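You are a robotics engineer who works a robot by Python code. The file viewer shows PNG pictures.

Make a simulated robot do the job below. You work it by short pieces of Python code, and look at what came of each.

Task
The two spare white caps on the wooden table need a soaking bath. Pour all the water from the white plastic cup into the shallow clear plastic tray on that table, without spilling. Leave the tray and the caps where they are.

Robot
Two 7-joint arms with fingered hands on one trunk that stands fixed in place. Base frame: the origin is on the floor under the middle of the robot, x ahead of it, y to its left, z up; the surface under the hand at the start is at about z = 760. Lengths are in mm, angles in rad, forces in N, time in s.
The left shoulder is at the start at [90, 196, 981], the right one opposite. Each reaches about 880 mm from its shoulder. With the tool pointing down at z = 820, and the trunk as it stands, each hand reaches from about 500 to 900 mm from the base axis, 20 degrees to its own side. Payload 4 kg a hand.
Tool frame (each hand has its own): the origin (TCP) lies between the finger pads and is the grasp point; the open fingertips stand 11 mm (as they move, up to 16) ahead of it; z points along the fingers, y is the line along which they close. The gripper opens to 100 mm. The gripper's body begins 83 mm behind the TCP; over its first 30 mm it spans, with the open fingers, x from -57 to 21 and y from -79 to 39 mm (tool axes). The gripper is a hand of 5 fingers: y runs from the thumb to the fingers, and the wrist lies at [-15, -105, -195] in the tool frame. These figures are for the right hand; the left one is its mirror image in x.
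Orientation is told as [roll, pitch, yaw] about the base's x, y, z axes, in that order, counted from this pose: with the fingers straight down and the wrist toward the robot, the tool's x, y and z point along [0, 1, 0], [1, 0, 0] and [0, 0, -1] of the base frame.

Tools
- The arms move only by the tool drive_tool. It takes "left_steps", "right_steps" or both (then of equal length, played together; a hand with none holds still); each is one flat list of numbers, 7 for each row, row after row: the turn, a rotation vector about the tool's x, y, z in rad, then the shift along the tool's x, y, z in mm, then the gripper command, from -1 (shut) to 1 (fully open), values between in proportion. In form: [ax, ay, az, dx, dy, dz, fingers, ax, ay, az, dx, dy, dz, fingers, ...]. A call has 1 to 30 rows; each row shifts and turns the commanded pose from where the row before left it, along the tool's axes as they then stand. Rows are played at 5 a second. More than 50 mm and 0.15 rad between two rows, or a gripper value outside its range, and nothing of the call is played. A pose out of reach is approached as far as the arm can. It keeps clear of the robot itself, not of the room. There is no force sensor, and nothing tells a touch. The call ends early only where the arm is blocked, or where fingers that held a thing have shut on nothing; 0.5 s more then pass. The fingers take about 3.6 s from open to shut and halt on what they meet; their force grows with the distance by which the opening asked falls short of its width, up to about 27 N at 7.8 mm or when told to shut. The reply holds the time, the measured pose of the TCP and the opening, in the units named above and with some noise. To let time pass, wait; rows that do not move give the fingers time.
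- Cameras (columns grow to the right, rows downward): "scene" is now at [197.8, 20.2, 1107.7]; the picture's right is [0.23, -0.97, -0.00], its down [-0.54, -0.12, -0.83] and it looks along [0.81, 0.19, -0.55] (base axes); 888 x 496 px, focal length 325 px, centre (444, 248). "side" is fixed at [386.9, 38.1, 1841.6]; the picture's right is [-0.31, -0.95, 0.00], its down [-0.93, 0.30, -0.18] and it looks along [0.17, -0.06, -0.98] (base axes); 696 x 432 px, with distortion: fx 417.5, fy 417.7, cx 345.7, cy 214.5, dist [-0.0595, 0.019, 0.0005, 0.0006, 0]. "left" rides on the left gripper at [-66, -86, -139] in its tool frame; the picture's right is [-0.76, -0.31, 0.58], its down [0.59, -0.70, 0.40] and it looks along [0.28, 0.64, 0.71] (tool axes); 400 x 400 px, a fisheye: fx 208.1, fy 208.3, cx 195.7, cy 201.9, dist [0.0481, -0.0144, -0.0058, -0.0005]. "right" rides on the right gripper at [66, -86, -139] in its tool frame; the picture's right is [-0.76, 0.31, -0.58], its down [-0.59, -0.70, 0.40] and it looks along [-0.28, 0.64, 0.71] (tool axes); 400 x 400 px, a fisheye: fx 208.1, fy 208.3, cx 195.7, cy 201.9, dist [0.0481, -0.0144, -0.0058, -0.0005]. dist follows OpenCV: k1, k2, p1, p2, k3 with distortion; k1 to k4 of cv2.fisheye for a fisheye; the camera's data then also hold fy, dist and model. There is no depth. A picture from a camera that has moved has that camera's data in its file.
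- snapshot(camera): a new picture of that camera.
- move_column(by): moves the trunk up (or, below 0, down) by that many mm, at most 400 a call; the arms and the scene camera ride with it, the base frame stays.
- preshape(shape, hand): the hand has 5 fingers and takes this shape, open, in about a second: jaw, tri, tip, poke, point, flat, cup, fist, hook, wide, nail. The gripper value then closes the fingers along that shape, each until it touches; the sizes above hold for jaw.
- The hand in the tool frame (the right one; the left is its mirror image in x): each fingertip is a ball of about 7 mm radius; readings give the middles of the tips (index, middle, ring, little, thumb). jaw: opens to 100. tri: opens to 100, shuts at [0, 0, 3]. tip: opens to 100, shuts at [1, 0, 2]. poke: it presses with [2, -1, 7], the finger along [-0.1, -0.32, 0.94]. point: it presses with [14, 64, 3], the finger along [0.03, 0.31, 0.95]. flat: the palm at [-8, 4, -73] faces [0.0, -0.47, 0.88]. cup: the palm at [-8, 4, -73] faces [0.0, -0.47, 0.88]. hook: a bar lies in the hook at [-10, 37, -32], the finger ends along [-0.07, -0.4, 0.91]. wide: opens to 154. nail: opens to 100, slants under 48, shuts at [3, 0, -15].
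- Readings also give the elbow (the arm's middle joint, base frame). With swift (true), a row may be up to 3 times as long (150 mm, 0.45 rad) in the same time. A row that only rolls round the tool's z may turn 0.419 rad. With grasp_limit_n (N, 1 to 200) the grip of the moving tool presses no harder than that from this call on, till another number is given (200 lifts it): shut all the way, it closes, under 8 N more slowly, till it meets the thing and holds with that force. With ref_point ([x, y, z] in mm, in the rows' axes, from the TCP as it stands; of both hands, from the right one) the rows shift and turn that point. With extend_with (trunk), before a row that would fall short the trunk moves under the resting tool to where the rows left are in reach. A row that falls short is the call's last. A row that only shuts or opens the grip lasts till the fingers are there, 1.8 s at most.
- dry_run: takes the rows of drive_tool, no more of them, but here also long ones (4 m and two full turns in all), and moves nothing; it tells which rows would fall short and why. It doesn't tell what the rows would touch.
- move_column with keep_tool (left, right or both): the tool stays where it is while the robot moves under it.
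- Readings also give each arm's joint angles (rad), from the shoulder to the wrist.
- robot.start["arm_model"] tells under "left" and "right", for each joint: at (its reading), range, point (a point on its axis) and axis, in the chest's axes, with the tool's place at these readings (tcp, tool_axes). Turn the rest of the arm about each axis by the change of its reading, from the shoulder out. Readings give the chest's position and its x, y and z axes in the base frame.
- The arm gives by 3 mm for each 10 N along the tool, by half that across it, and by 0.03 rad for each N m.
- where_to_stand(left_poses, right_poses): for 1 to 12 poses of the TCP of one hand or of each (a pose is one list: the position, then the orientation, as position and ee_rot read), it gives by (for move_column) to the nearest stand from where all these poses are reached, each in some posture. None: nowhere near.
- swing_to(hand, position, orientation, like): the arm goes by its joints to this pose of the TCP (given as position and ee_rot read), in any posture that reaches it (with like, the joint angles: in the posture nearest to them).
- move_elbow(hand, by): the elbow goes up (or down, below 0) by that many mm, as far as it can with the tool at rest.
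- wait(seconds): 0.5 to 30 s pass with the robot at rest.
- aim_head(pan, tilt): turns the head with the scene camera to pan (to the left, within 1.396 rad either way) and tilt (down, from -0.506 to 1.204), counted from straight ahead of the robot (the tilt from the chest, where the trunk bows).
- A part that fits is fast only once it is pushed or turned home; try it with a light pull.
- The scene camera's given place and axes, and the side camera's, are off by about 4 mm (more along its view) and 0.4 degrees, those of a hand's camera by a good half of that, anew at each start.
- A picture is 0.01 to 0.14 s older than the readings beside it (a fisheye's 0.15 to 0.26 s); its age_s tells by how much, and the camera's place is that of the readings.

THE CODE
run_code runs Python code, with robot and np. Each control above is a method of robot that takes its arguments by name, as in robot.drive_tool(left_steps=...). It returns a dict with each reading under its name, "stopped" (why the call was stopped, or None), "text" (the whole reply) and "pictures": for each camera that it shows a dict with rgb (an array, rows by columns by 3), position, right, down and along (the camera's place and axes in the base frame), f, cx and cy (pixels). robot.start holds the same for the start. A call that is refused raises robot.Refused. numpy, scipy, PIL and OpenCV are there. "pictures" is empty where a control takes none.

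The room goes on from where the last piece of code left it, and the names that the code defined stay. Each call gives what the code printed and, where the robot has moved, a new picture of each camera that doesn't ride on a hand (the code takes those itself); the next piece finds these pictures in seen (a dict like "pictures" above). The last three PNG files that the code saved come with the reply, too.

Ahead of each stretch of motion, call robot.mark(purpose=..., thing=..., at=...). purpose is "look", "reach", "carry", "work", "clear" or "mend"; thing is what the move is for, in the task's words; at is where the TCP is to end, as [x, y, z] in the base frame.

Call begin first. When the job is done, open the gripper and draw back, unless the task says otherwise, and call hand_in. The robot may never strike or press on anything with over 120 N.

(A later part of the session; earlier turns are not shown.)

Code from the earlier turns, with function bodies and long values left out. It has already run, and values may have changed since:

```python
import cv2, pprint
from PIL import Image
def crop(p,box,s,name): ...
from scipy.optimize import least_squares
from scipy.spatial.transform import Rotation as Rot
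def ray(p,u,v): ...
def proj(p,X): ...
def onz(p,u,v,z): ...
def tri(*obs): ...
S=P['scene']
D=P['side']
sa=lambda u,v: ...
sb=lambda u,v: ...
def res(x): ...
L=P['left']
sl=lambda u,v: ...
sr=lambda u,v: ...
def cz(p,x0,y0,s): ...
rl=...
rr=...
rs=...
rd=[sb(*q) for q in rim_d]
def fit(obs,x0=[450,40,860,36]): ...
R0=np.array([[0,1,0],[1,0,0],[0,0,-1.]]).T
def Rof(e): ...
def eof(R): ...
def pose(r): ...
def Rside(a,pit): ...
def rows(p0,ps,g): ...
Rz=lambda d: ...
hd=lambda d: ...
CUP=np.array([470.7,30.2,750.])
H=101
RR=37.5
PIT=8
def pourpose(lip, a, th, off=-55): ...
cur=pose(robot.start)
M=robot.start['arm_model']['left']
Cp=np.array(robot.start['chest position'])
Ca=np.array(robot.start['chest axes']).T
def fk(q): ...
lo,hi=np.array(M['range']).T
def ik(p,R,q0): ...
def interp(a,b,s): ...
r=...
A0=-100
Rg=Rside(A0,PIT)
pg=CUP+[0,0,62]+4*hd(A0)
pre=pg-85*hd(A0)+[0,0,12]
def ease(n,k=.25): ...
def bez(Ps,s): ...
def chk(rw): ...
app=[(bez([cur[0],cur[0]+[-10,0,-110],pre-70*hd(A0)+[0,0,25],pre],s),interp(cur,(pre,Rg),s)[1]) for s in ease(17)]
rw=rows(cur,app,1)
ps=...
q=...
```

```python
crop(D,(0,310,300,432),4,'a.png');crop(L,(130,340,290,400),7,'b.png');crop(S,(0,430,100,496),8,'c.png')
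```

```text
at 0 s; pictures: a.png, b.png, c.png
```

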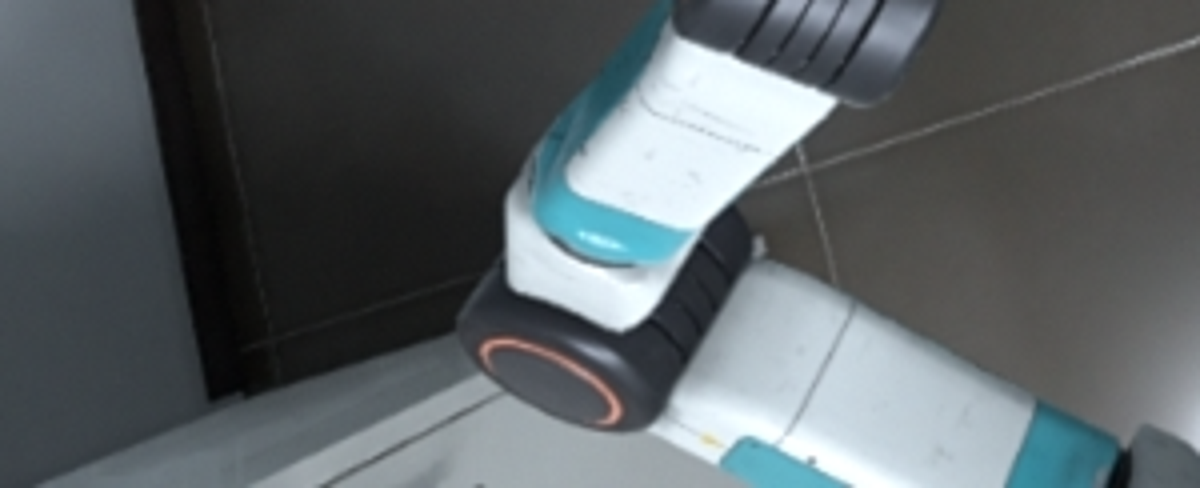

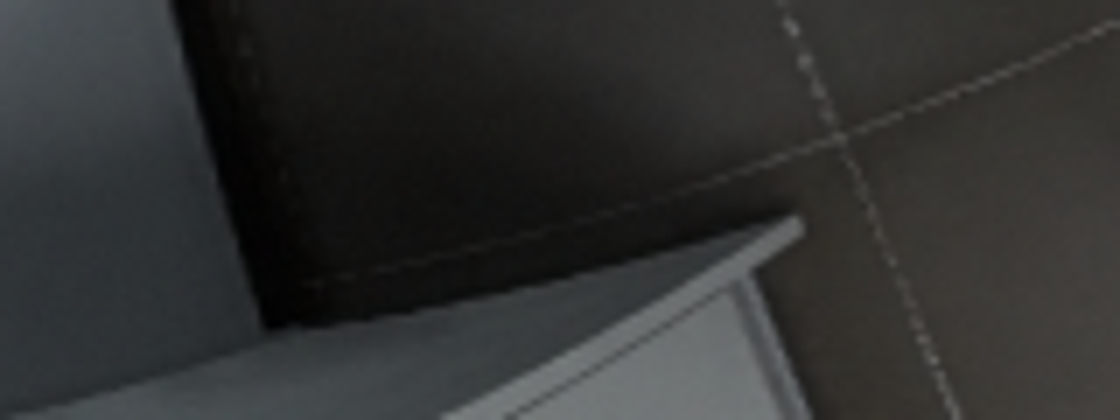

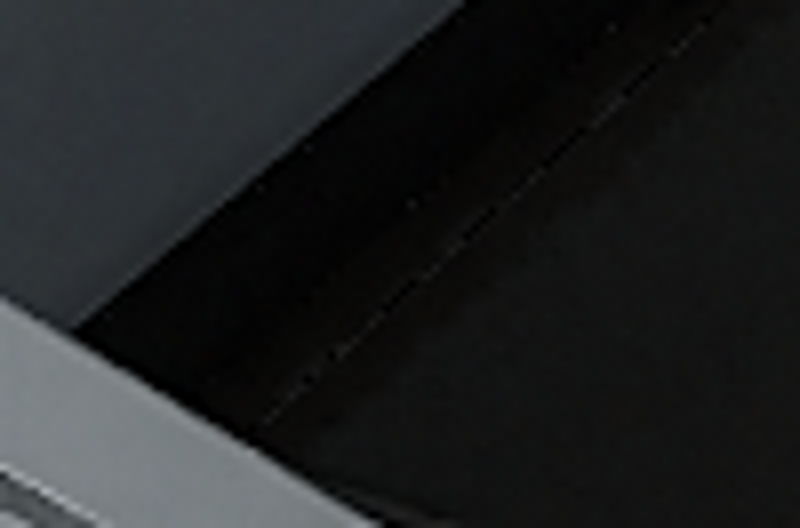

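```python
c=tri(cz(L,130,340,7)(798,218),cz(D,0,310,4)(763,238));print(c)
assert c[0][1]>680
robot.mark(purpose="reach",thing="white plastic cup",at=[float(v) for v in pg])
r=robot.drive_tool(left_steps=rw);print(r['text']);cmd=app[-1]
def err(r,c):
    p,R=pose(r);print('err',p-c[0],Rot.from_matrix(R@c[1].T).as_rotvec())
err(r,cmd);print(r['pictures'].keys())
def snap(n): return robot.snapshot(camera=n)['pictures'][n]
def circ(c,rad,R=np.eye(3)):
    t=np.linspace(0,2*np.pi,40);return np.array(c)+(R@np.stack([rad*np.cos(t),rad*np.sin(t),0*t])).T
def over(p,Xs,name,box=None,s=2):
    im=p['rgb'];box=box or (0,0,im.shape[1],im.shape[0])
    im=cv2.resize(np.ascontiguousarray(im[box[1]:box[3],box[0]:box[2]]),None,fx=s,fy=s,interpolation=cv2.INTER_CUBIC)
    for X in Xs:
        for u,v in proj(p,X): cv2.circle(im,(int((u-box[0]+.5)*s),int((v-box[1]+.5)*s)),1,(255,0,0),-1)
    Image.fromarray(im).save(name)
L1=snap('left');over(L1,[circ(CUP,30.5),circ(CUP+[0,0,H],RR)],'a.png')
```

```text
(array([287.951, 739.757,  71.887]), [np.float64(0.5), np.float64(0.5)])
clock: 3.9
left_position: [484.2, 111.5, 824.9]
left_ee_rot: [-1.428, -0.001, -0.173]
left_finger_gap: 99.9
left_shape: jaw
left_fingertips: [[-5.8, 55.6, 0.6], [10.4, 56.6, 4.0], [28.2, 58.2, -0.1], [43.3, 52.4, -21.7], [-0.4, -57.8, 2.0]]
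left_joint angles: [0.531, 1.185, -0.559, 2.121, 2.416, -0.394, 0.182]
left_elbow: [154.7, 507.8, 847.6]
right_position: [475.5, -196.2, 1142.5]
right_ee_rot: [-0.002, 0.003, -0.001]
right_finger_gap: 99.8
right_shape: jaw
right_fingertips: [[5.5, 54.9, 0.0], [-10.9, 57.1, 4.3], [-27.6, 56.7, 0.3], [-42.8, 52.8, -21.3], [0.1, -58.2, 3.1]]
right_joint angles: [2.32, 0.824, -1.044, 1.819, 1.588, -2.009, 0.974]
right_elbow: [301.7, -431.3, 1116.5]
left joints allow a turn about the tool's z of: [3.316, -2.967]
trunk travel left (down, up): [-182.0, 565.0]
chest position: [70.7, 0.8, 985.9]
chest axes: [[0.9721, -0.0003, -0.2347], [0.0003, 1.0, 0.0], [0.2347, 0.0, 0.9721]]
head pan, tilt: [0.227, 0.586]
err [-0.566  1.531  0.9  ] [ 0.003 -0.002  0.002]
dict_keys([])
at 4 s; pictures: scene, side, a.png
```

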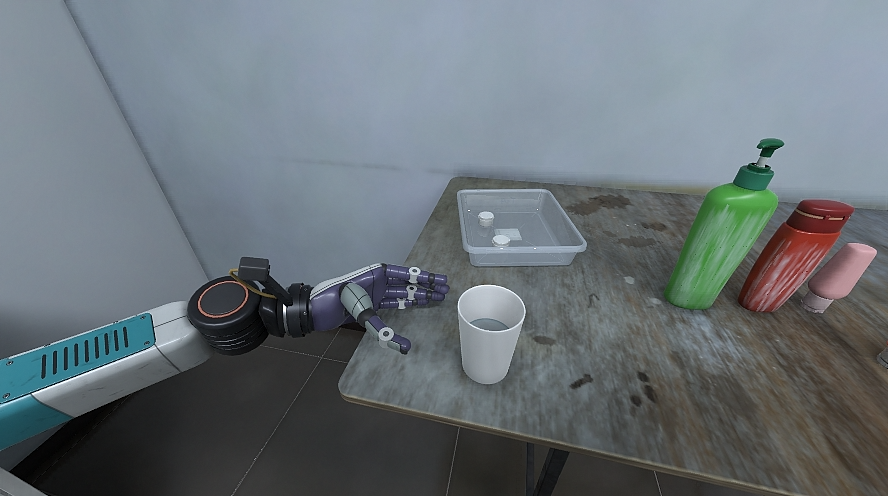

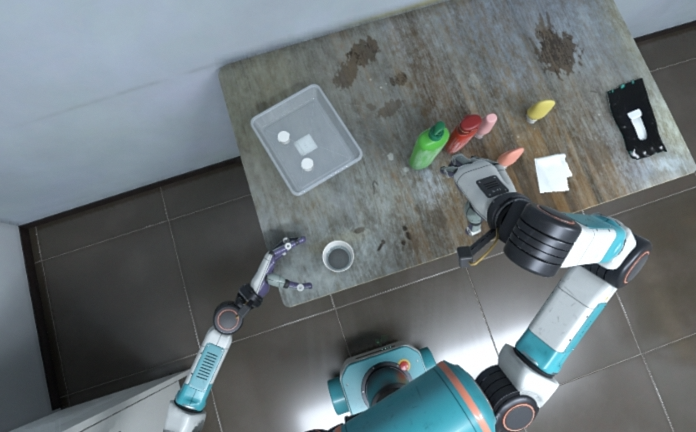

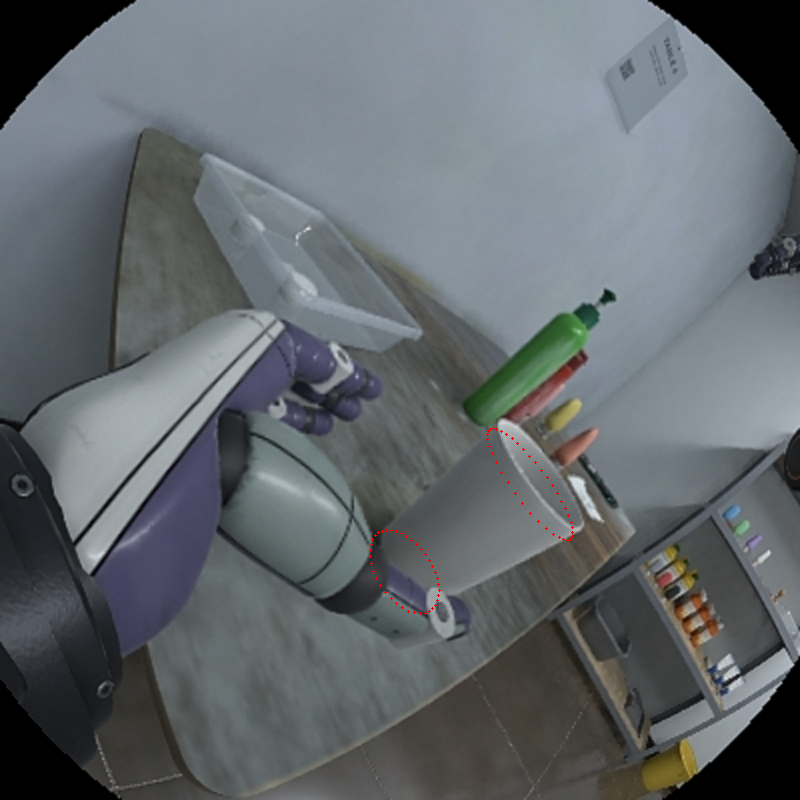

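```python
import time;time.sleep(.4)
L1=snap('left');print(L1['position'],L1['age_s'])
over(L1,[circ(CUP,30.5),circ(CUP+[0,0,H],RR)],'a.png',(180,200,300,320),8)
crop(L1,(85,65,225,190),7,'b.png')
```

```text
[421.6 252.4 910. ] 0.155
at 4 s; pictures: a.png, b.png
```

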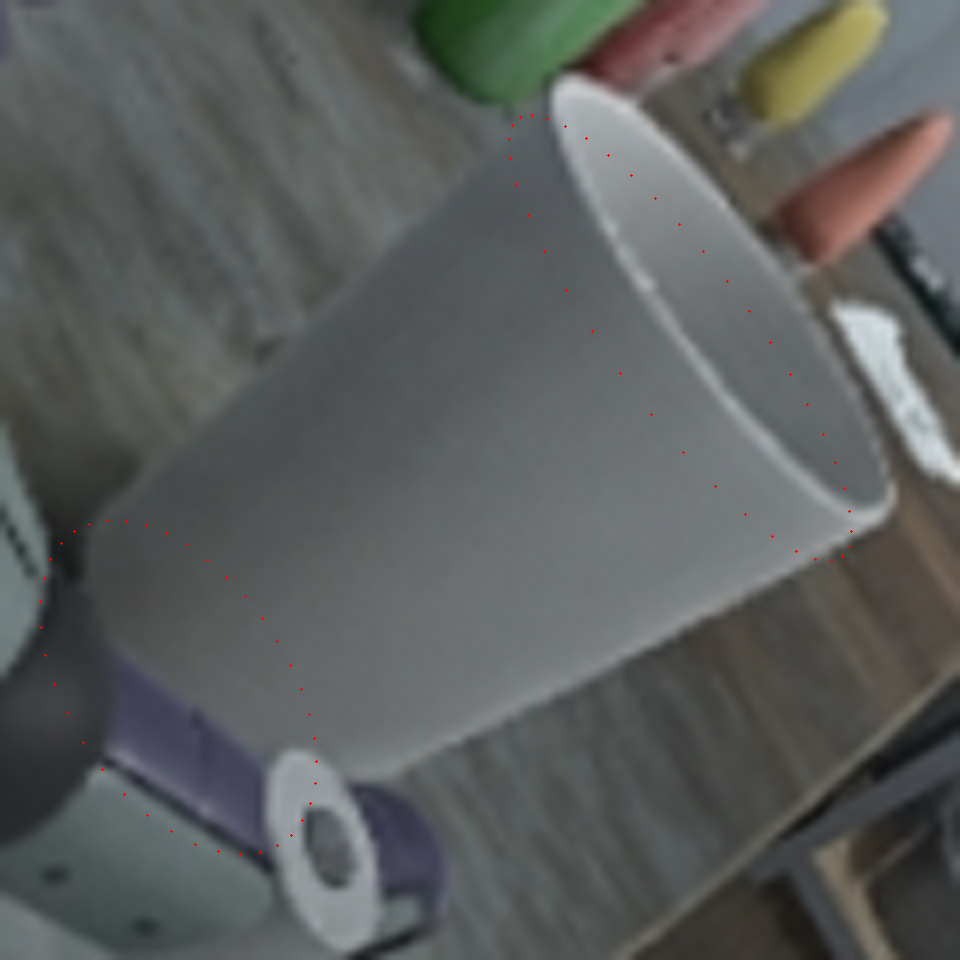

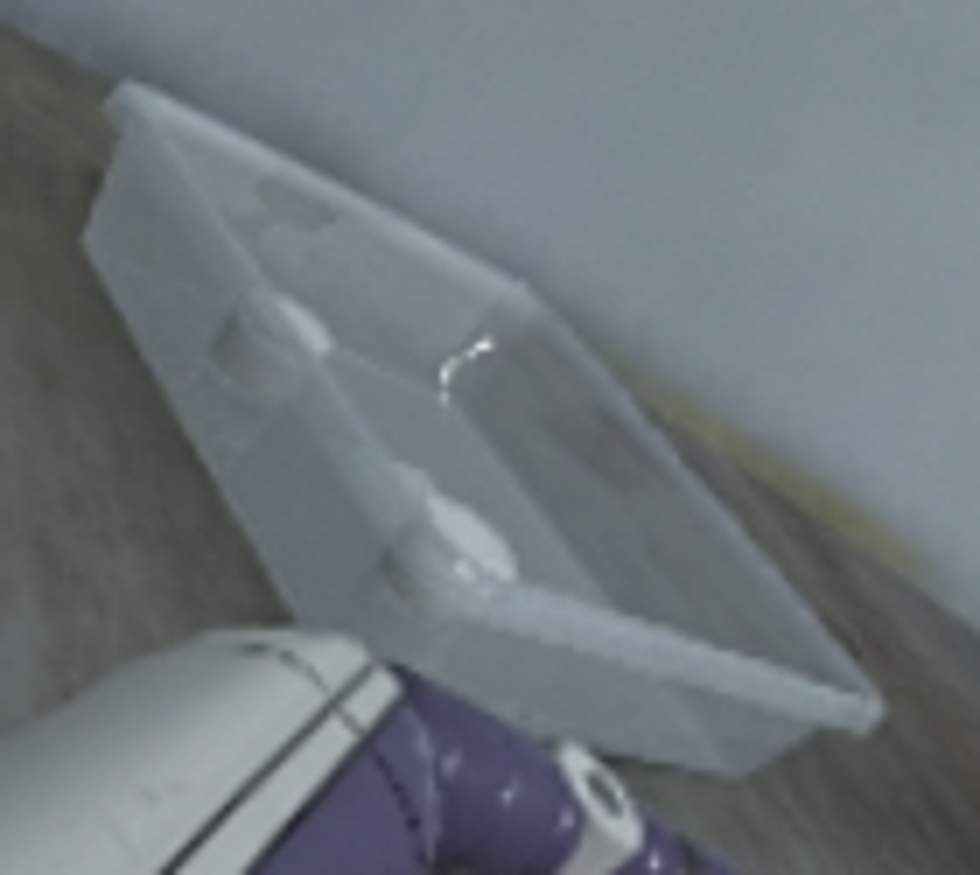

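```python
l3=cz(L1,180,200,8)
rl1=[l3(*q) for q in [(572,78),(556,108),(580,180),(648,285),(725,395),(800,478),(865,518),(890,495),(860,405),(790,285),(710,178),(630,103)]]
def rimres(obs,c,rad,R=np.eye(3)):
    t=np.linspace(0,2*np.pi,1500);X=np.array(c)+(R@np.stack([rad*np.cos(t),rad*np.sin(t),0*t])).T
    out=[]
    for o in obs:
        a,d=ray(*o);out.append(np.linalg.norm(np.cross(X-a,d),axis=1).min())
    return out
for nm,o in (('l l1',rl+rl1),('l r l1',rl+rr+rl1),('all',rl+rr+rs+rd+rl1),('s l1',rs+rl1)):
    f=least_squares(lambda x:rimres(o,x[:3],x[3]),[470,30,857,36.5],diff_step=1e-4);print(nm,f.x,np.mean(f.fun))
l4=cz(L1,85,65,7)
print('FL',tri(sa(147,104),sb(108,260),l4(128,86)))
print('FR',tri(sa(588,100),sb(428,74),l4(523,288)))
print('NR',tri(sa(778,377),sb(658,425),l4(878,703)))
print('cap2',tri(sa(356,347),sb(386,467),sl(594,335),sr(175,305),l4(470,540)))
```

```text
l l1 [470.503  32.876 859.738  36.203] 0.27750535388580994
l r l1 [470.017  30.745 858.515  36.149] 1.1189431963167045
all [470.117  29.743 856.596  36.515] 1.9264520791180912
s l1 [466.598  28.829 857.887  36.937] 1.7935904892354957
FL (array([886.192, 141.682, 806.067]), [np.float64(3.9), np.float64(3.1), np.float64(3.1)])
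FR (array([939.205, -52.451, 804.663]), [np.float64(3.7), np.float64(2.8), np.float64(6.3)])
NR (array([ 709.517, -109.683,  805.059]), [np.float64(3.1), np.float64(0.3), np.float64(3.0)])
cap2 (array([736.987,  33.806, 780.203]), [np.float64(3.0), np.float64(3.5), np.float64(0.7), np.float64(3.7), np.float64(2.4)])
at 4 s; pictures: none, as the robot has not moved
```

```python
CUP=np.array([470.2,31.,757.]);RR=37.2
pg=CUP+[0,0,61]+4*hd(A0)
ps=[interp(cmd,(pg,Rg),s) for s in ease(7,.35)]
rw=rows(cmd,ps,1);chk(rw)
robot.mark(purpose="reach",thing="white plastic cup",at=[float(v) for v in pg])
r=robot.drive_tool(left_steps=rw);cmd=ps[-1];err(r,cmd);print(r['stopped'])
def brief(r): print({k:r[k] for k in ('stopped','clock','left_position','left_ee_rot','left_finger_gap','left_fingertips','left_joint angles','left_elbow')})
brief(r)
if r['stopped'] is None and np.linalg.norm(pose(r)[0]-pg)<4:
    over(snap('left'),[circ(CUP+[0,0,H],RR)],'a.png')
    r=robot.drive_tool(left_steps=[0,0,0,0,0,0,-1],grasp_limit_n=14);print(r['text']);err(r,cmd)
time.sleep(.3)
L2=snap('left');over(L2,[circ(CUP+[0,0,H],RR)],'b.png')
S2=snap('scene');crop(S2,(380,250,560,400),5,'c.png')
```

```text
7 rows; max turn 0.0 max shift 16.2
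err [-0.905  0.339 -0.6  ] [ 0.003 -0.002 -0.   ]
None
{'stopped': None, 'clock': 5.8, 'left_position': [468.6, 27.4, 817.4], 'left_ee_rot': [-1.428, -0.001, -0.175], 'left_finger_gap': 99.9, 'left_fingertips': [[-5.8, 55.6, 0.6], [10.4, 56.6, 4.0], [28.2, 58.2, -0.1], [43.3, 52.4, -21.7], [-0.4, -57.8, 2.0]], 'left_joint angles': [0.986, 1.136, -1.145, 2.231, 1.997, -0.073, 0.595], 'left_elbow': [214.7, 494.1, 866.8]}
clock: 8.2
left_position: [469.0, 27.8, 817.4]
left_ee_rot: [-1.428, -0.001, -0.173]
left_finger_gap: 60.1
left_shape: jaw
left_fingertips: [[-5.9, 37.9, 4.5], [10.8, 34.8, 3.8], [26.8, 35.5, 1.7], [42.2, 33.2, -13.7], [0.6, -38.3, 2.4]]
left_joint angles: [0.981, 1.134, -1.138, 2.229, 1.997, -0.075, 0.593]
left_elbow: [213.4, 494.3, 863.9]
right_position: [474.8, -196.3, 1142.3]
right_ee_rot: [-0.002, 0.003, -0.001]
right_finger_gap: 99.8
right_shape: jaw
right_fingertips: [[5.5, 54.9, 0.0], [-10.9, 57.1, 4.3], [-27.6, 56.7, 0.3], [-42.8, 52.8, -21.3], [0.1, -58.2, 3.1]]
right_joint angles: [2.32, 0.826, -1.042, 1.822, 1.588, -2.011, 0.976]
right_elbow: [302.5, -429.6, 1118.4]
left joints allow a turn about the tool's z of: [0.0, 0.0]
trunk travel left (down, up): [-182.0, 565.0]
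chest position: [70.6, 0.8, 985.9]
chest axes: [[0.9721, 0.0003, -0.2347], [-0.0004, 1.0, 0.0], [0.2347, 0.0001, 0.9721]]
head pan, tilt: [0.227, 0.586]
err [-0.505  0.739 -0.6  ] [ 0.003 -0.002  0.002]
at 8 s; pictures: scene, side, a.png, b.png, c.png
```

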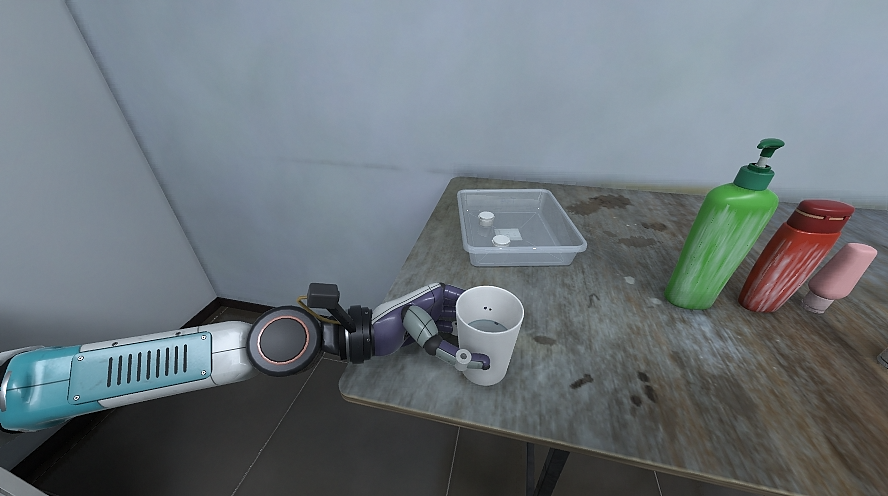

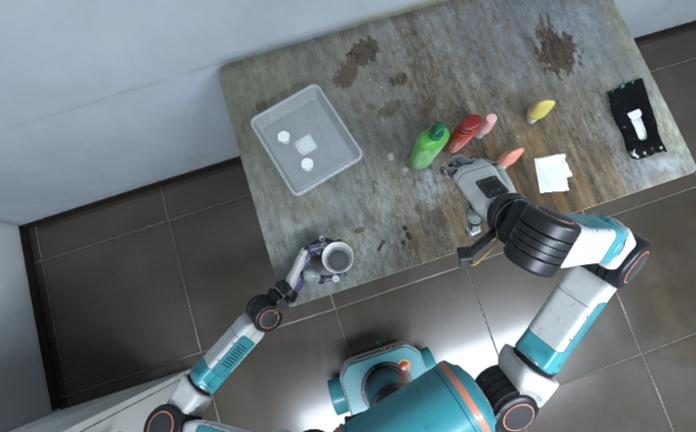

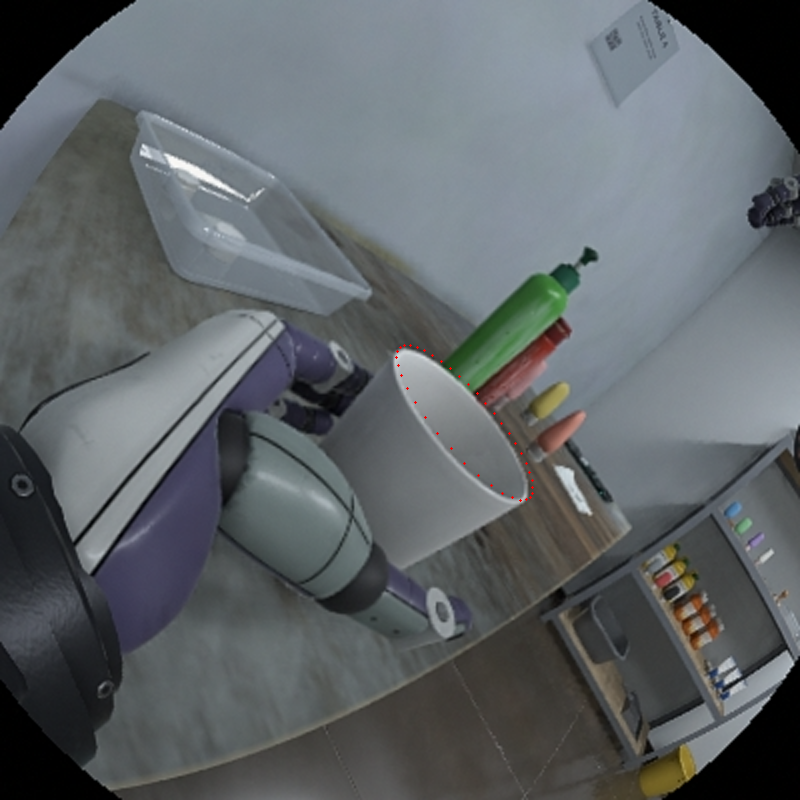

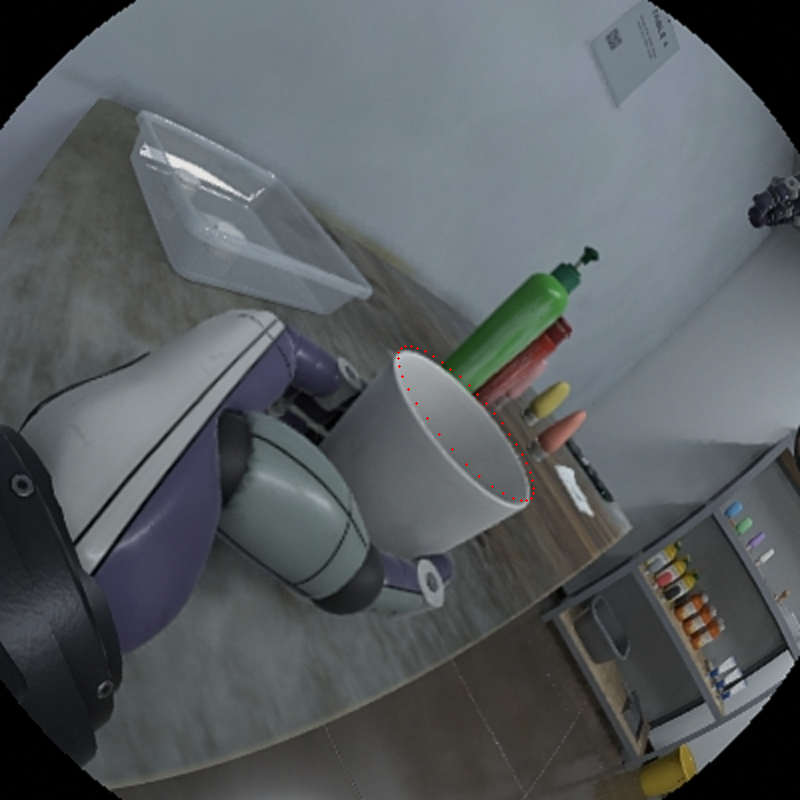

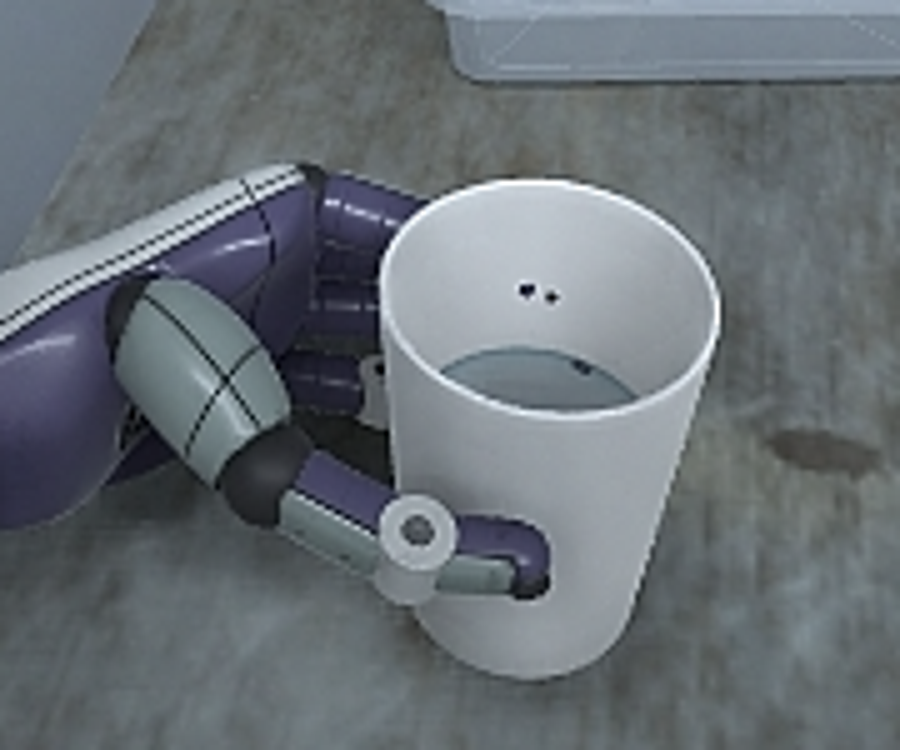

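```python
from scipy.interpolate import PchipInterpolator as PC
AP=-72
TH=[0,35,55,75,90,105,120]
lz=PC(TH,[940,897,868,847,839,838,838])
lb=PC(TH,[-10,4,8,6,2,0,0])   # lip set back against the pour direction
LIP=np.array([803,-2,0.]);dp=hd(AP-55)
def pp(th): return pourpose(LIP-dp*lb(th)+[0,0,lz(th)],AP,th)
cupR=Rg.T;cupB=Rg.T@(CUP-pg)
def cuppts(b): return [circ(b[0]+b[1]@cupB,30.5,b[1]@cupR),circ(b[0]+b[1]@(cupB+cupR@[0,0,H]),RR,b[1]@cupR)]
HP=[((0,-38,2),10),((0,-48,-20),15),((0,-55,-60),16),((0,-40,-90),22),((58,-68,-110),0),((58,20,-60),0),((42,34,-14),10),((15,-62,-138),40),((15,-105,-195),68),((-70,-96,-150),32)]
for th in (0,20,35,45,55,65,75,85,90,100,110,120):
    b=pp(th);print(th,b[0].round(),'cup',min(c[:,2].min() for c in cuppts(b)).round(),[int((b[0]+b[1]@p)[2]-r_) for p,r_ in HP])
sm=lambda x:(lambda x:x*x*(3-2*x))(np.clip(x,0,1))
T1=35
def carry(s):
    e=pp(T1)
    p=bez([pg,pg+[0,0,125],pg+[70,5,105],e[0]+[-120,-5,18],e[0]],s)
    a=A0+(AP-A0)*sm((s-.15)/.85);th=T1*np.clip((s-.62)/.38,0,1)**1.5
    return p,pourpose([0,0,0],a,th)[1]
car=[carry(s) for s in ease(22,.25)]
rw=rows(cmd,car,-1);chk(rw)
print(robot.dry_run(left_steps=rows(cmd,car+[pp(t) for t in (45,55,65,75,85,95,108,120)],-1))['text'])
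q=np.array(r['left_joint angles'])
for b in car+[pp(t) for t in range(40,121,10)]:
    q=ik(*b,q);f=fk(q);print(b[0].round(),min(c[:,2].min() for c in cuppts(b)).round(),q,'el',f[2][3].round(),'wr',f[2][5].round())
```

```text
0 [821.  16. 900.] cup 839.0 [889, 887, 892, 890, 857, 850, 850, 864, 844, 958]
20 [833.  32. 891.] cup 824.0 [869, 868, 878, 886, 855, 863, 856, 864, 843, 943]
35 [839.  40. 884.] cup 818.0 [855, 855, 868, 883, 856, 875, 864, 864, 841, 926]
45 [841.  44. 879.] cup 816.0 [845, 845, 860, 878, 856, 882, 868, 862, 837, 911]
55 [842.  45. 874.] cup 816.0 [837, 837, 853, 873, 858, 890, 872, 859, 833, 894]
65 [841.  43. 871.] cup 820.0 [831, 831, 848, 870, 863, 900, 879, 858, 831, 877]
75 [838.  39. 870.] cup 827.0 [829, 829, 845, 869, 870, 910, 887, 859, 830, 862]
85 [833.  33. 872.] cup 838.0 [829, 829, 845, 869, 879, 922, 897, 860, 830, 848]
90 [831.  30. 874.] cup 839.0 [831, 830, 846, 870, 885, 928, 903, 862, 831, 842]
100 [826.  23. 879.] cup 838.0 [837, 836, 851, 873, 897, 942, 914, 867, 834, 832]
110 [821.  17. 884.] cup 838.0 [844, 842, 855, 875, 909, 953, 924, 870, 836, 822]
120 [816.  10. 888.] cup 838.0 [850, 847, 858, 875, 919, 960, 931, 870, 836, 811]
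22 rows; max turn 0.105 max shift 30.7
every row is in reach
left fingertips at the last pose, as now bent (base frame): [[824.0, -20.0, 910.0], [830.0, -5.0, 917.0], [834.0, 6.0, 928.0], [828.0, 21.0, 942.0], [810.0, 36.0, 860.0]]
[470.  27. 822.] 761.0 [ 1.026  1.138 -1.178  2.232  1.99  -0.063  0.617] el [218. 497. 870.] wr [400. 237. 834.]
[470.  27. 833.] 772.0 [ 1.119  1.156 -1.255  2.247  1.988 -0.041  0.658] el [223. 499. 884.] wr [400. 238. 845.]
[471.  27. 848.] 787.0 [ 1.255  1.174 -1.362  2.262  2.004 -0.016  0.698] el [230. 502. 902.] wr [402. 238. 860.]
[475.  27. 865.] 804.0 [ 1.39   1.184 -1.458  2.269  2.031 -0.003  0.729] el [235. 503. 920.] wr [406. 238. 877.]
[482.  28. 880.] 819.0 [ 1.489  1.183 -1.514  2.263  2.053 -0.007  0.758] el [240. 503. 933.] wr [412. 238. 892.]
[492.  28. 892.] 831.0 [ 1.586  1.175 -1.577  2.247  2.076 -0.001  0.781] el [246. 502. 945.] wr [420. 238. 905.]
[504.  29. 901.] 840.0 [ 1.689  1.159 -1.66   2.225  2.107  0.021  0.792] el [254. 499. 959.] wr [428. 237. 914.]
[520.  30. 908.] 847.0 [ 1.786  1.136 -1.747  2.197  2.151  0.055  0.788] el [262. 496. 972.] wr [438. 236. 920.]
[538.  30. 912.] 851.0 [ 1.866  1.105 -1.825  2.162  2.202  0.094  0.773] el [271. 490. 984.] wr [449. 233. 924.]
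[558.  31. 914.] 853.0 [ 1.926  1.067 -1.887  2.12   2.252  0.134  0.757] el [281. 484. 994.] wr [461. 230. 926.]
[582.  32. 914.] 853.0 [ 1.965  1.024 -1.932  2.069  2.298  0.174  0.743] el [ 292.  475. 1002.] wr [475. 226. 926.]
[607.  33. 913.] 852.0 [ 1.986  0.977 -1.963  2.01   2.338  0.21   0.734] el [ 304.  466. 1008.] wr [491. 222. 925.]
[634.  34. 911.] 850.0 [ 1.994  0.927 -1.982  1.94   2.371  0.24   0.731] el [ 317.  455. 1011.] wr [509. 217. 923.]
[662.  34. 908.] 846.0 [ 1.999  0.871 -2.     1.862  2.392  0.268  0.718] el [ 330.  442. 1015.] wr [529. 212. 921.]
[692.  35. 904.] 841.0 [ 2.005  0.811 -2.022  1.773  2.401  0.293  0.69 ] el [ 344.  427. 1018.] wr [550. 206. 919.]
[722.  36. 901.] 836.0 [ 2.006  0.747 -2.041  1.674  2.397  0.311  0.658] el [ 358.  410. 1021.] wr [573. 200. 917.]
[752.  37. 897.] 830.0 [ 1.999  0.682 -2.054  1.564  2.376  0.318  0.626] el [ 371.  392. 1021.] wr [597. 195. 915.]
[781.  38. 893.] 826.0 [ 1.982  0.619 -2.056  1.447  2.332  0.311  0.601] el [ 383.  374. 1018.] wr [621. 190. 913.]
[806.  39. 889.] 822.0 [ 1.957  0.565 -2.043  1.335  2.263  0.293  0.589] el [ 393.  358. 1013.] wr [642. 187. 912.]
[824.  40. 886.] 820.0 [ 1.929  0.526 -2.018  1.241  2.176  0.269  0.595] el [ 400.  345. 1005.] wr [658. 185. 910.]
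[835.  40. 885.] 818.0 [ 1.905  0.501 -1.993  1.178  2.096  0.249  0.613] el [404. 337. 999.] wr [668. 184. 909.]
[839.  40. 884.] 818.0 [ 1.896  0.493 -1.981  1.156  2.062  0.241  0.623] el [405. 335. 997.] wr [672. 184. 909.]
[840.  42. 882.] 817.0 [ 1.911  0.485 -2.017  1.154  2.064  0.269  0.561] el [ 406.  333. 1000.] wr [672. 184. 908.]
[842.  45. 876.] 815.0 [ 1.938  0.469 -2.087  1.157  2.085  0.328  0.419] el [ 407.  328. 1007.] wr [671. 183. 903.]
[842.  44. 872.] 817.0 [ 1.97   0.45  -2.159  1.176  2.134  0.392  0.253] el [ 409.  323. 1016.] wr [667. 178. 901.]
[839.  41. 870.] 823.0 [ 2.005  0.428 -2.229  1.204  2.191  0.459  0.077] el [ 410.  317. 1026.] wr [662. 171. 899.]
[836.  36. 871.] 833.0 [ 2.044  0.403 -2.296  1.241  2.249  0.525 -0.099] el [ 410.  311. 1037.] wr [655. 163. 898.]
[831.  30. 874.] 839.0 [ 2.085  0.375 -2.358  1.283  2.305  0.591 -0.274] el [ 411.  303. 1050.] wr [648. 152. 900.]
[826.  23. 879.] 838.0 [ 2.127  0.343 -2.416  1.323  2.351  0.651 -0.438] el [ 410.  293. 1063.] wr [640. 142. 903.]
[821.  17. 884.] 838.0 [ 2.164  0.309 -2.47   1.358  2.385  0.707 -0.593] el [ 410.  283. 1075.] wr [633. 133. 904.]
[816.  10. 888.] 838.0 [ 2.196  0.27  -2.521  1.388  2.412  0.763 -0.743] el [ 410.  272. 1085.] wr [626. 123. 904.]
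at 8 s; pictures: scene, side
```

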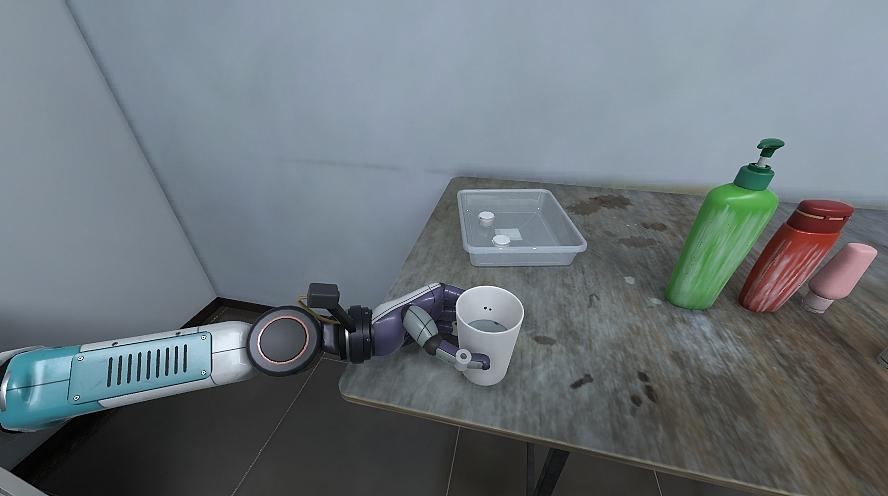

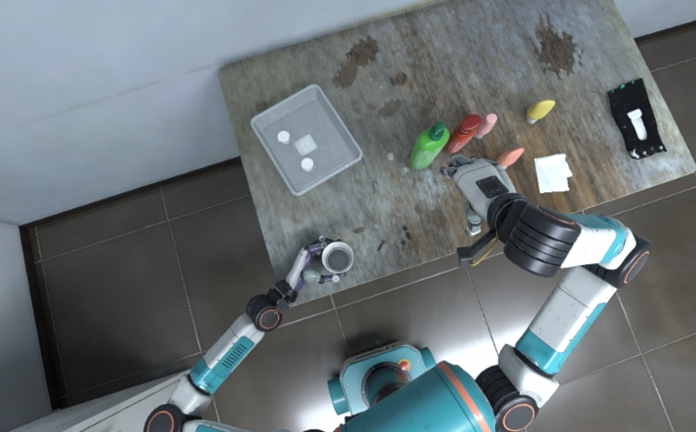

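```python
OFF=-47
lz=PC(TH,[944,903,872,849,840,840,843]);dp=hd(AP+OFF)
def pp(th): return pourpose(LIP-dp*lb(th)+[0,0,lz(th)],AP,th,OFF)
for th in (25,35,45,55,65,75,90,105,118):
    b=pp(th);print(th,b[0].round(),'cup',min(c[:,2].min() for c in cuppts(b)).round(),[int((b[0]+b[1]@p)[2]-r_) for p,r_ in HP])
T1=25
def carry(s):
    e=pp(T1)
    p=bez([pg,pg+[0,0,125],pg+[70,5,105],e[0]+[-120,-5,14],e[0]],s)
    a=A0+(AP-A0)*sm((s-.15)/.85);th=T1*np.clip((s-.68)/.32,0,1)**1.5
    return p,pourpose([0,0,0],a,th,OFF)[1]
car=[carry(s) for s in ease(24,.25)]
rw=rows(cmd,car,-1);chk(rw)
t=robot.dry_run(left_steps=rows(cmd,car+[pp(t) for t in (45,60,75,90,105,118)],-1))['text'];print(t)
assert 'every row is in reach' in t
robot.mark(purpose="carry",thing="white plastic cup",at=[float(v) for v in car[-1][0]])
r=robot.drive_tool(left_steps=rw);cmd=car[-1];brief(r);err(r,cmd)
time.sleep(.3)
over(snap('left'),cuppts(pose(r))[1:],'a.png')
over(snap('scene'),cuppts(pose(r)),'b.png',(380,110,620,290),4)
over(snap('side'),cuppts(pose(r)),'c.png',(200,50,400,250),4)
```

```text
25 [829.  40. 894.] cup 827.0 [871, 872, 886, 897, 868, 875, 864, 879, 861, 954]
35 [832.  45. 890.] cup 824.0 [863, 864, 881, 896, 872, 884, 869, 881, 864, 945]
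45 [834.  48. 884.] cup 821.0 [852, 855, 873, 892, 874, 891, 872, 881, 864, 932]
55 [835.  50. 877.] cup 820.0 [843, 846, 866, 888, 877, 898, 875, 880, 862, 917]
65 [834.  47. 873.] cup 823.0 [836, 840, 861, 885, 882, 907, 881, 879, 861, 901]
75 [832.  43. 872.] cup 829.0 [833, 836, 858, 883, 890, 917, 888, 880, 861, 886]
90 [826.  33. 874.] cup 840.0 [835, 837, 858, 884, 904, 935, 902, 883, 862, 866]
105 [820.  23. 884.] cup 840.0 [845, 847, 865, 888, 923, 954, 920, 890, 866, 851]
118 [815.  13. 892.] cup 842.0 [856, 856, 871, 891, 937, 968, 934, 893, 867, 838]
24 rows; max turn 0.078 max shift 27.2
every row is in reach
left fingertips at the last pose, as now bent (base frame): [[832.0, -15.0, 911.0], [835.0, 1.0, 917.0], [838.0, 13.0, 928.0], [831.0, 26.0, 943.0], [800.0, 39.0, 865.0]]
{'stopped': None, 'clock': 14.2, 'left_position': [828.9, 40.4, 895.0], 'left_ee_rot': [-1.125, -0.31, 0.263], 'left_finger_gap': 57.1, 'left_fingertips': [[-4.9, 38.0, 3.7], [11.3, 35.7, 4.6], [28.2, 35.1, 0.7], [43.1, 32.7, -12.2], [0.5, -37.7, 2.8]], 'left_joint angles': [1.977, 0.513, -2.046, 1.225, 2.313, 0.182, 0.609], 'left_elbow': [400.0, 341.9, 1020.6]}
err [-0.476  0.851  0.559] [-0.003  0.004 -0.003]
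at 14 s; pictures: scene, side, a.png, b.png, c.png
```

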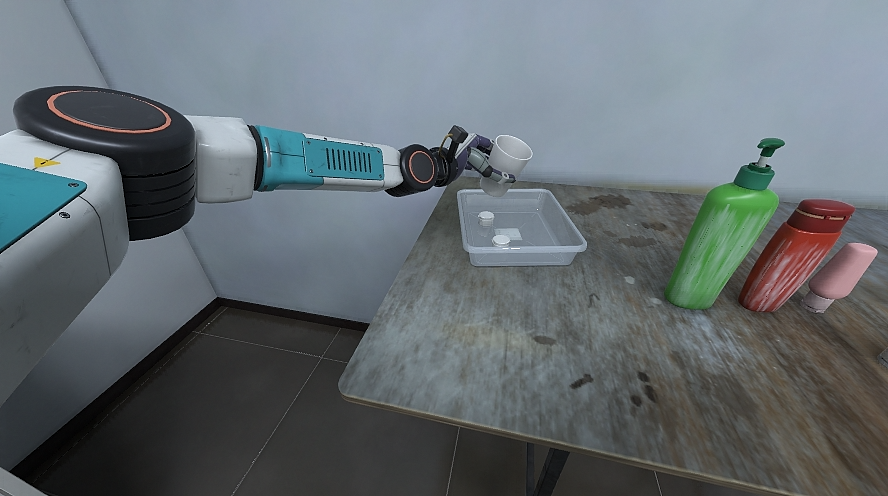

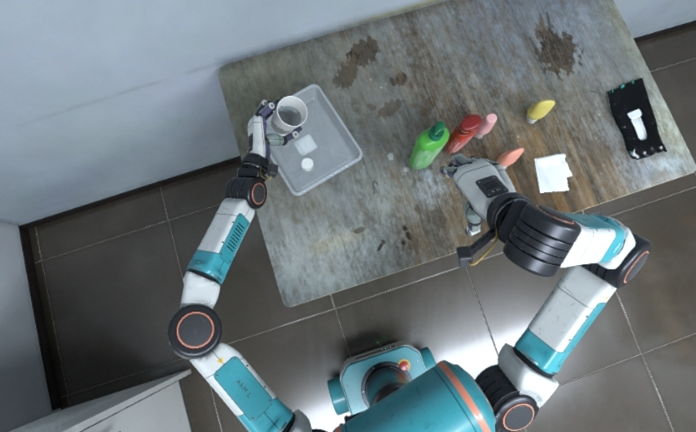

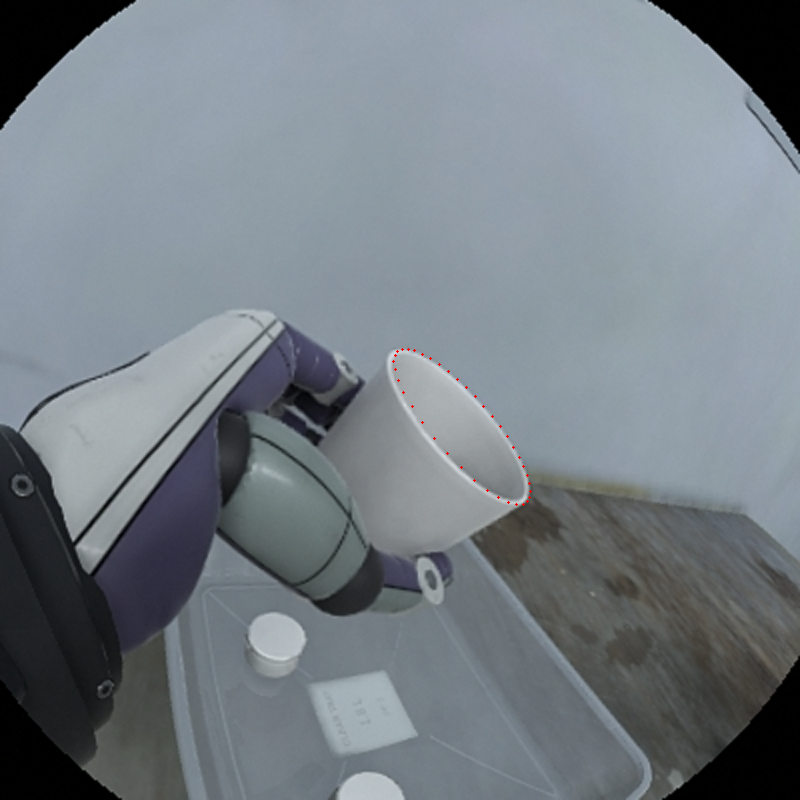

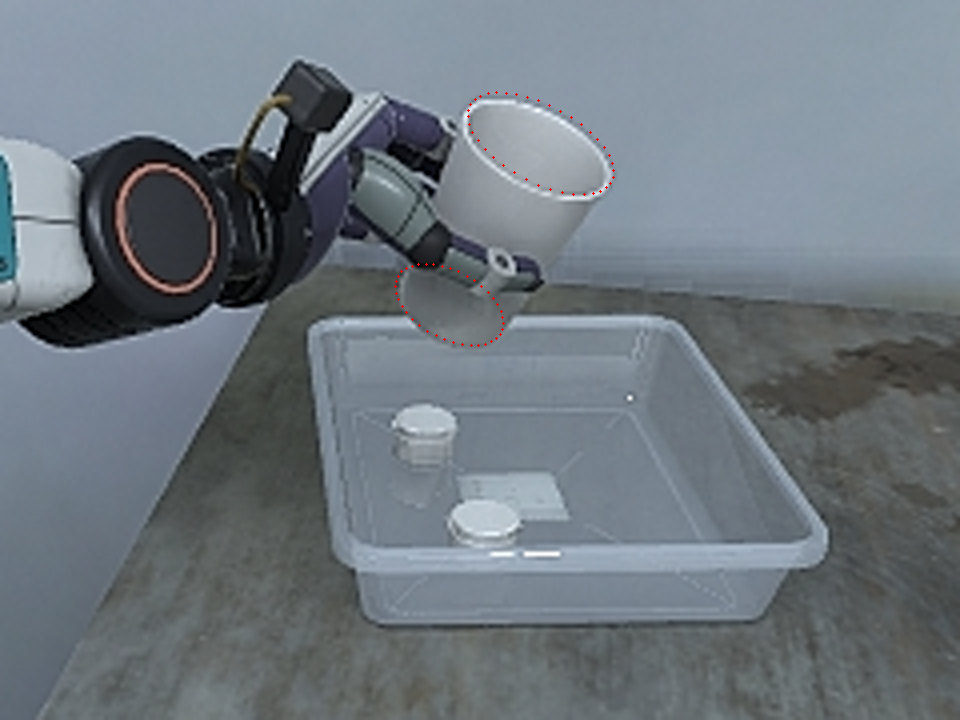

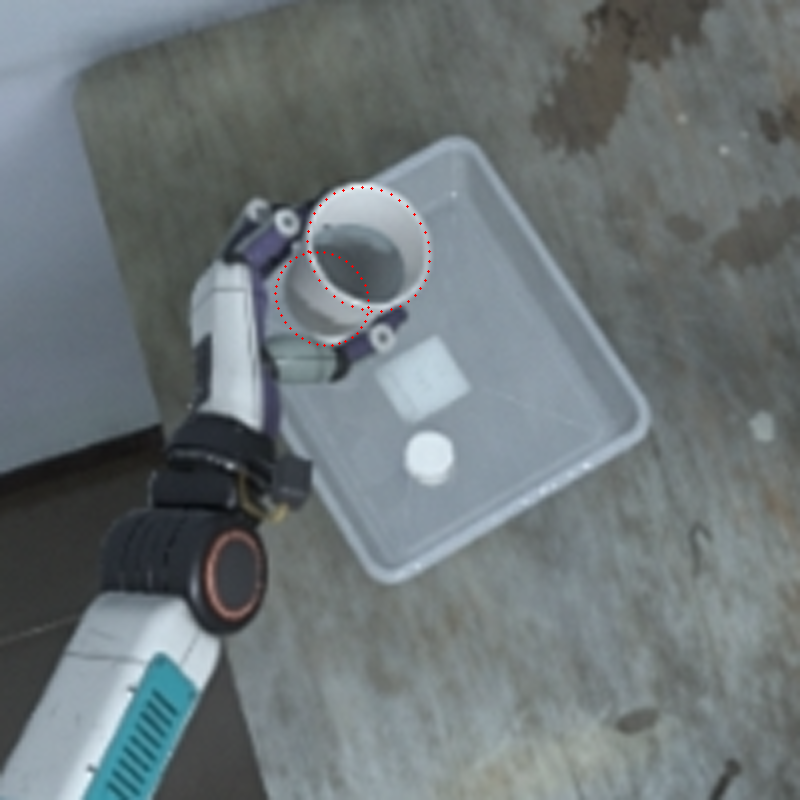

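```python
ths=[27,31,36,41,45,48.5,51]+list(np.linspace(53,76,15))
ps=[pp(t) for t in ths];rw=rows(cmd,ps,-1);chk(rw)
t=robot.dry_run(left_steps=rw)['text'];assert 'every row is in reach' in t,t
robot.mark(purpose="work",thing="water from the white plastic cup into the clear plastic tray",at=[float(v) for v in pp(118)[0]])
r=robot.drive_tool(left_steps=rw);cmd=ps[-1];brief(r);err(r,cmd)
def looks():
    over(snap('left'),cuppts(pose(r))[1:],'a.png')
    over(snap('scene'),[],'b.png',(380,110,620,290),4)
    over(snap('side'),[],'c.png',(200,50,400,250),4)
looks()
```

```text
22 rows; max turn 0.087 max shift 3.8
{'stopped': None, 'clock': 19.1, 'left_position': [830.3, 43.9, 872.0], 'left_ee_rot': [-0.21, -0.784, -0.252], 'left_finger_gap': 58.1, 'left_fingertips': [[-5.5, 37.8, 4.0], [11.0, 34.2, 4.3], [28.2, 35.1, 0.7], [42.4, 31.3, -12.2], [-0.4, -39.1, 3.8]], 'left_joint angles': [2.173, 0.374, -2.389, 1.33, 2.697, 0.452, -0.335], 'left_elbow': [403.2, 302.2, 1075.8]}
err [-0.945  0.979  0.02 ] [0.002 0.005 0.001]
at 21 s; pictures: scene, side, a.png, b.png, c.png
```

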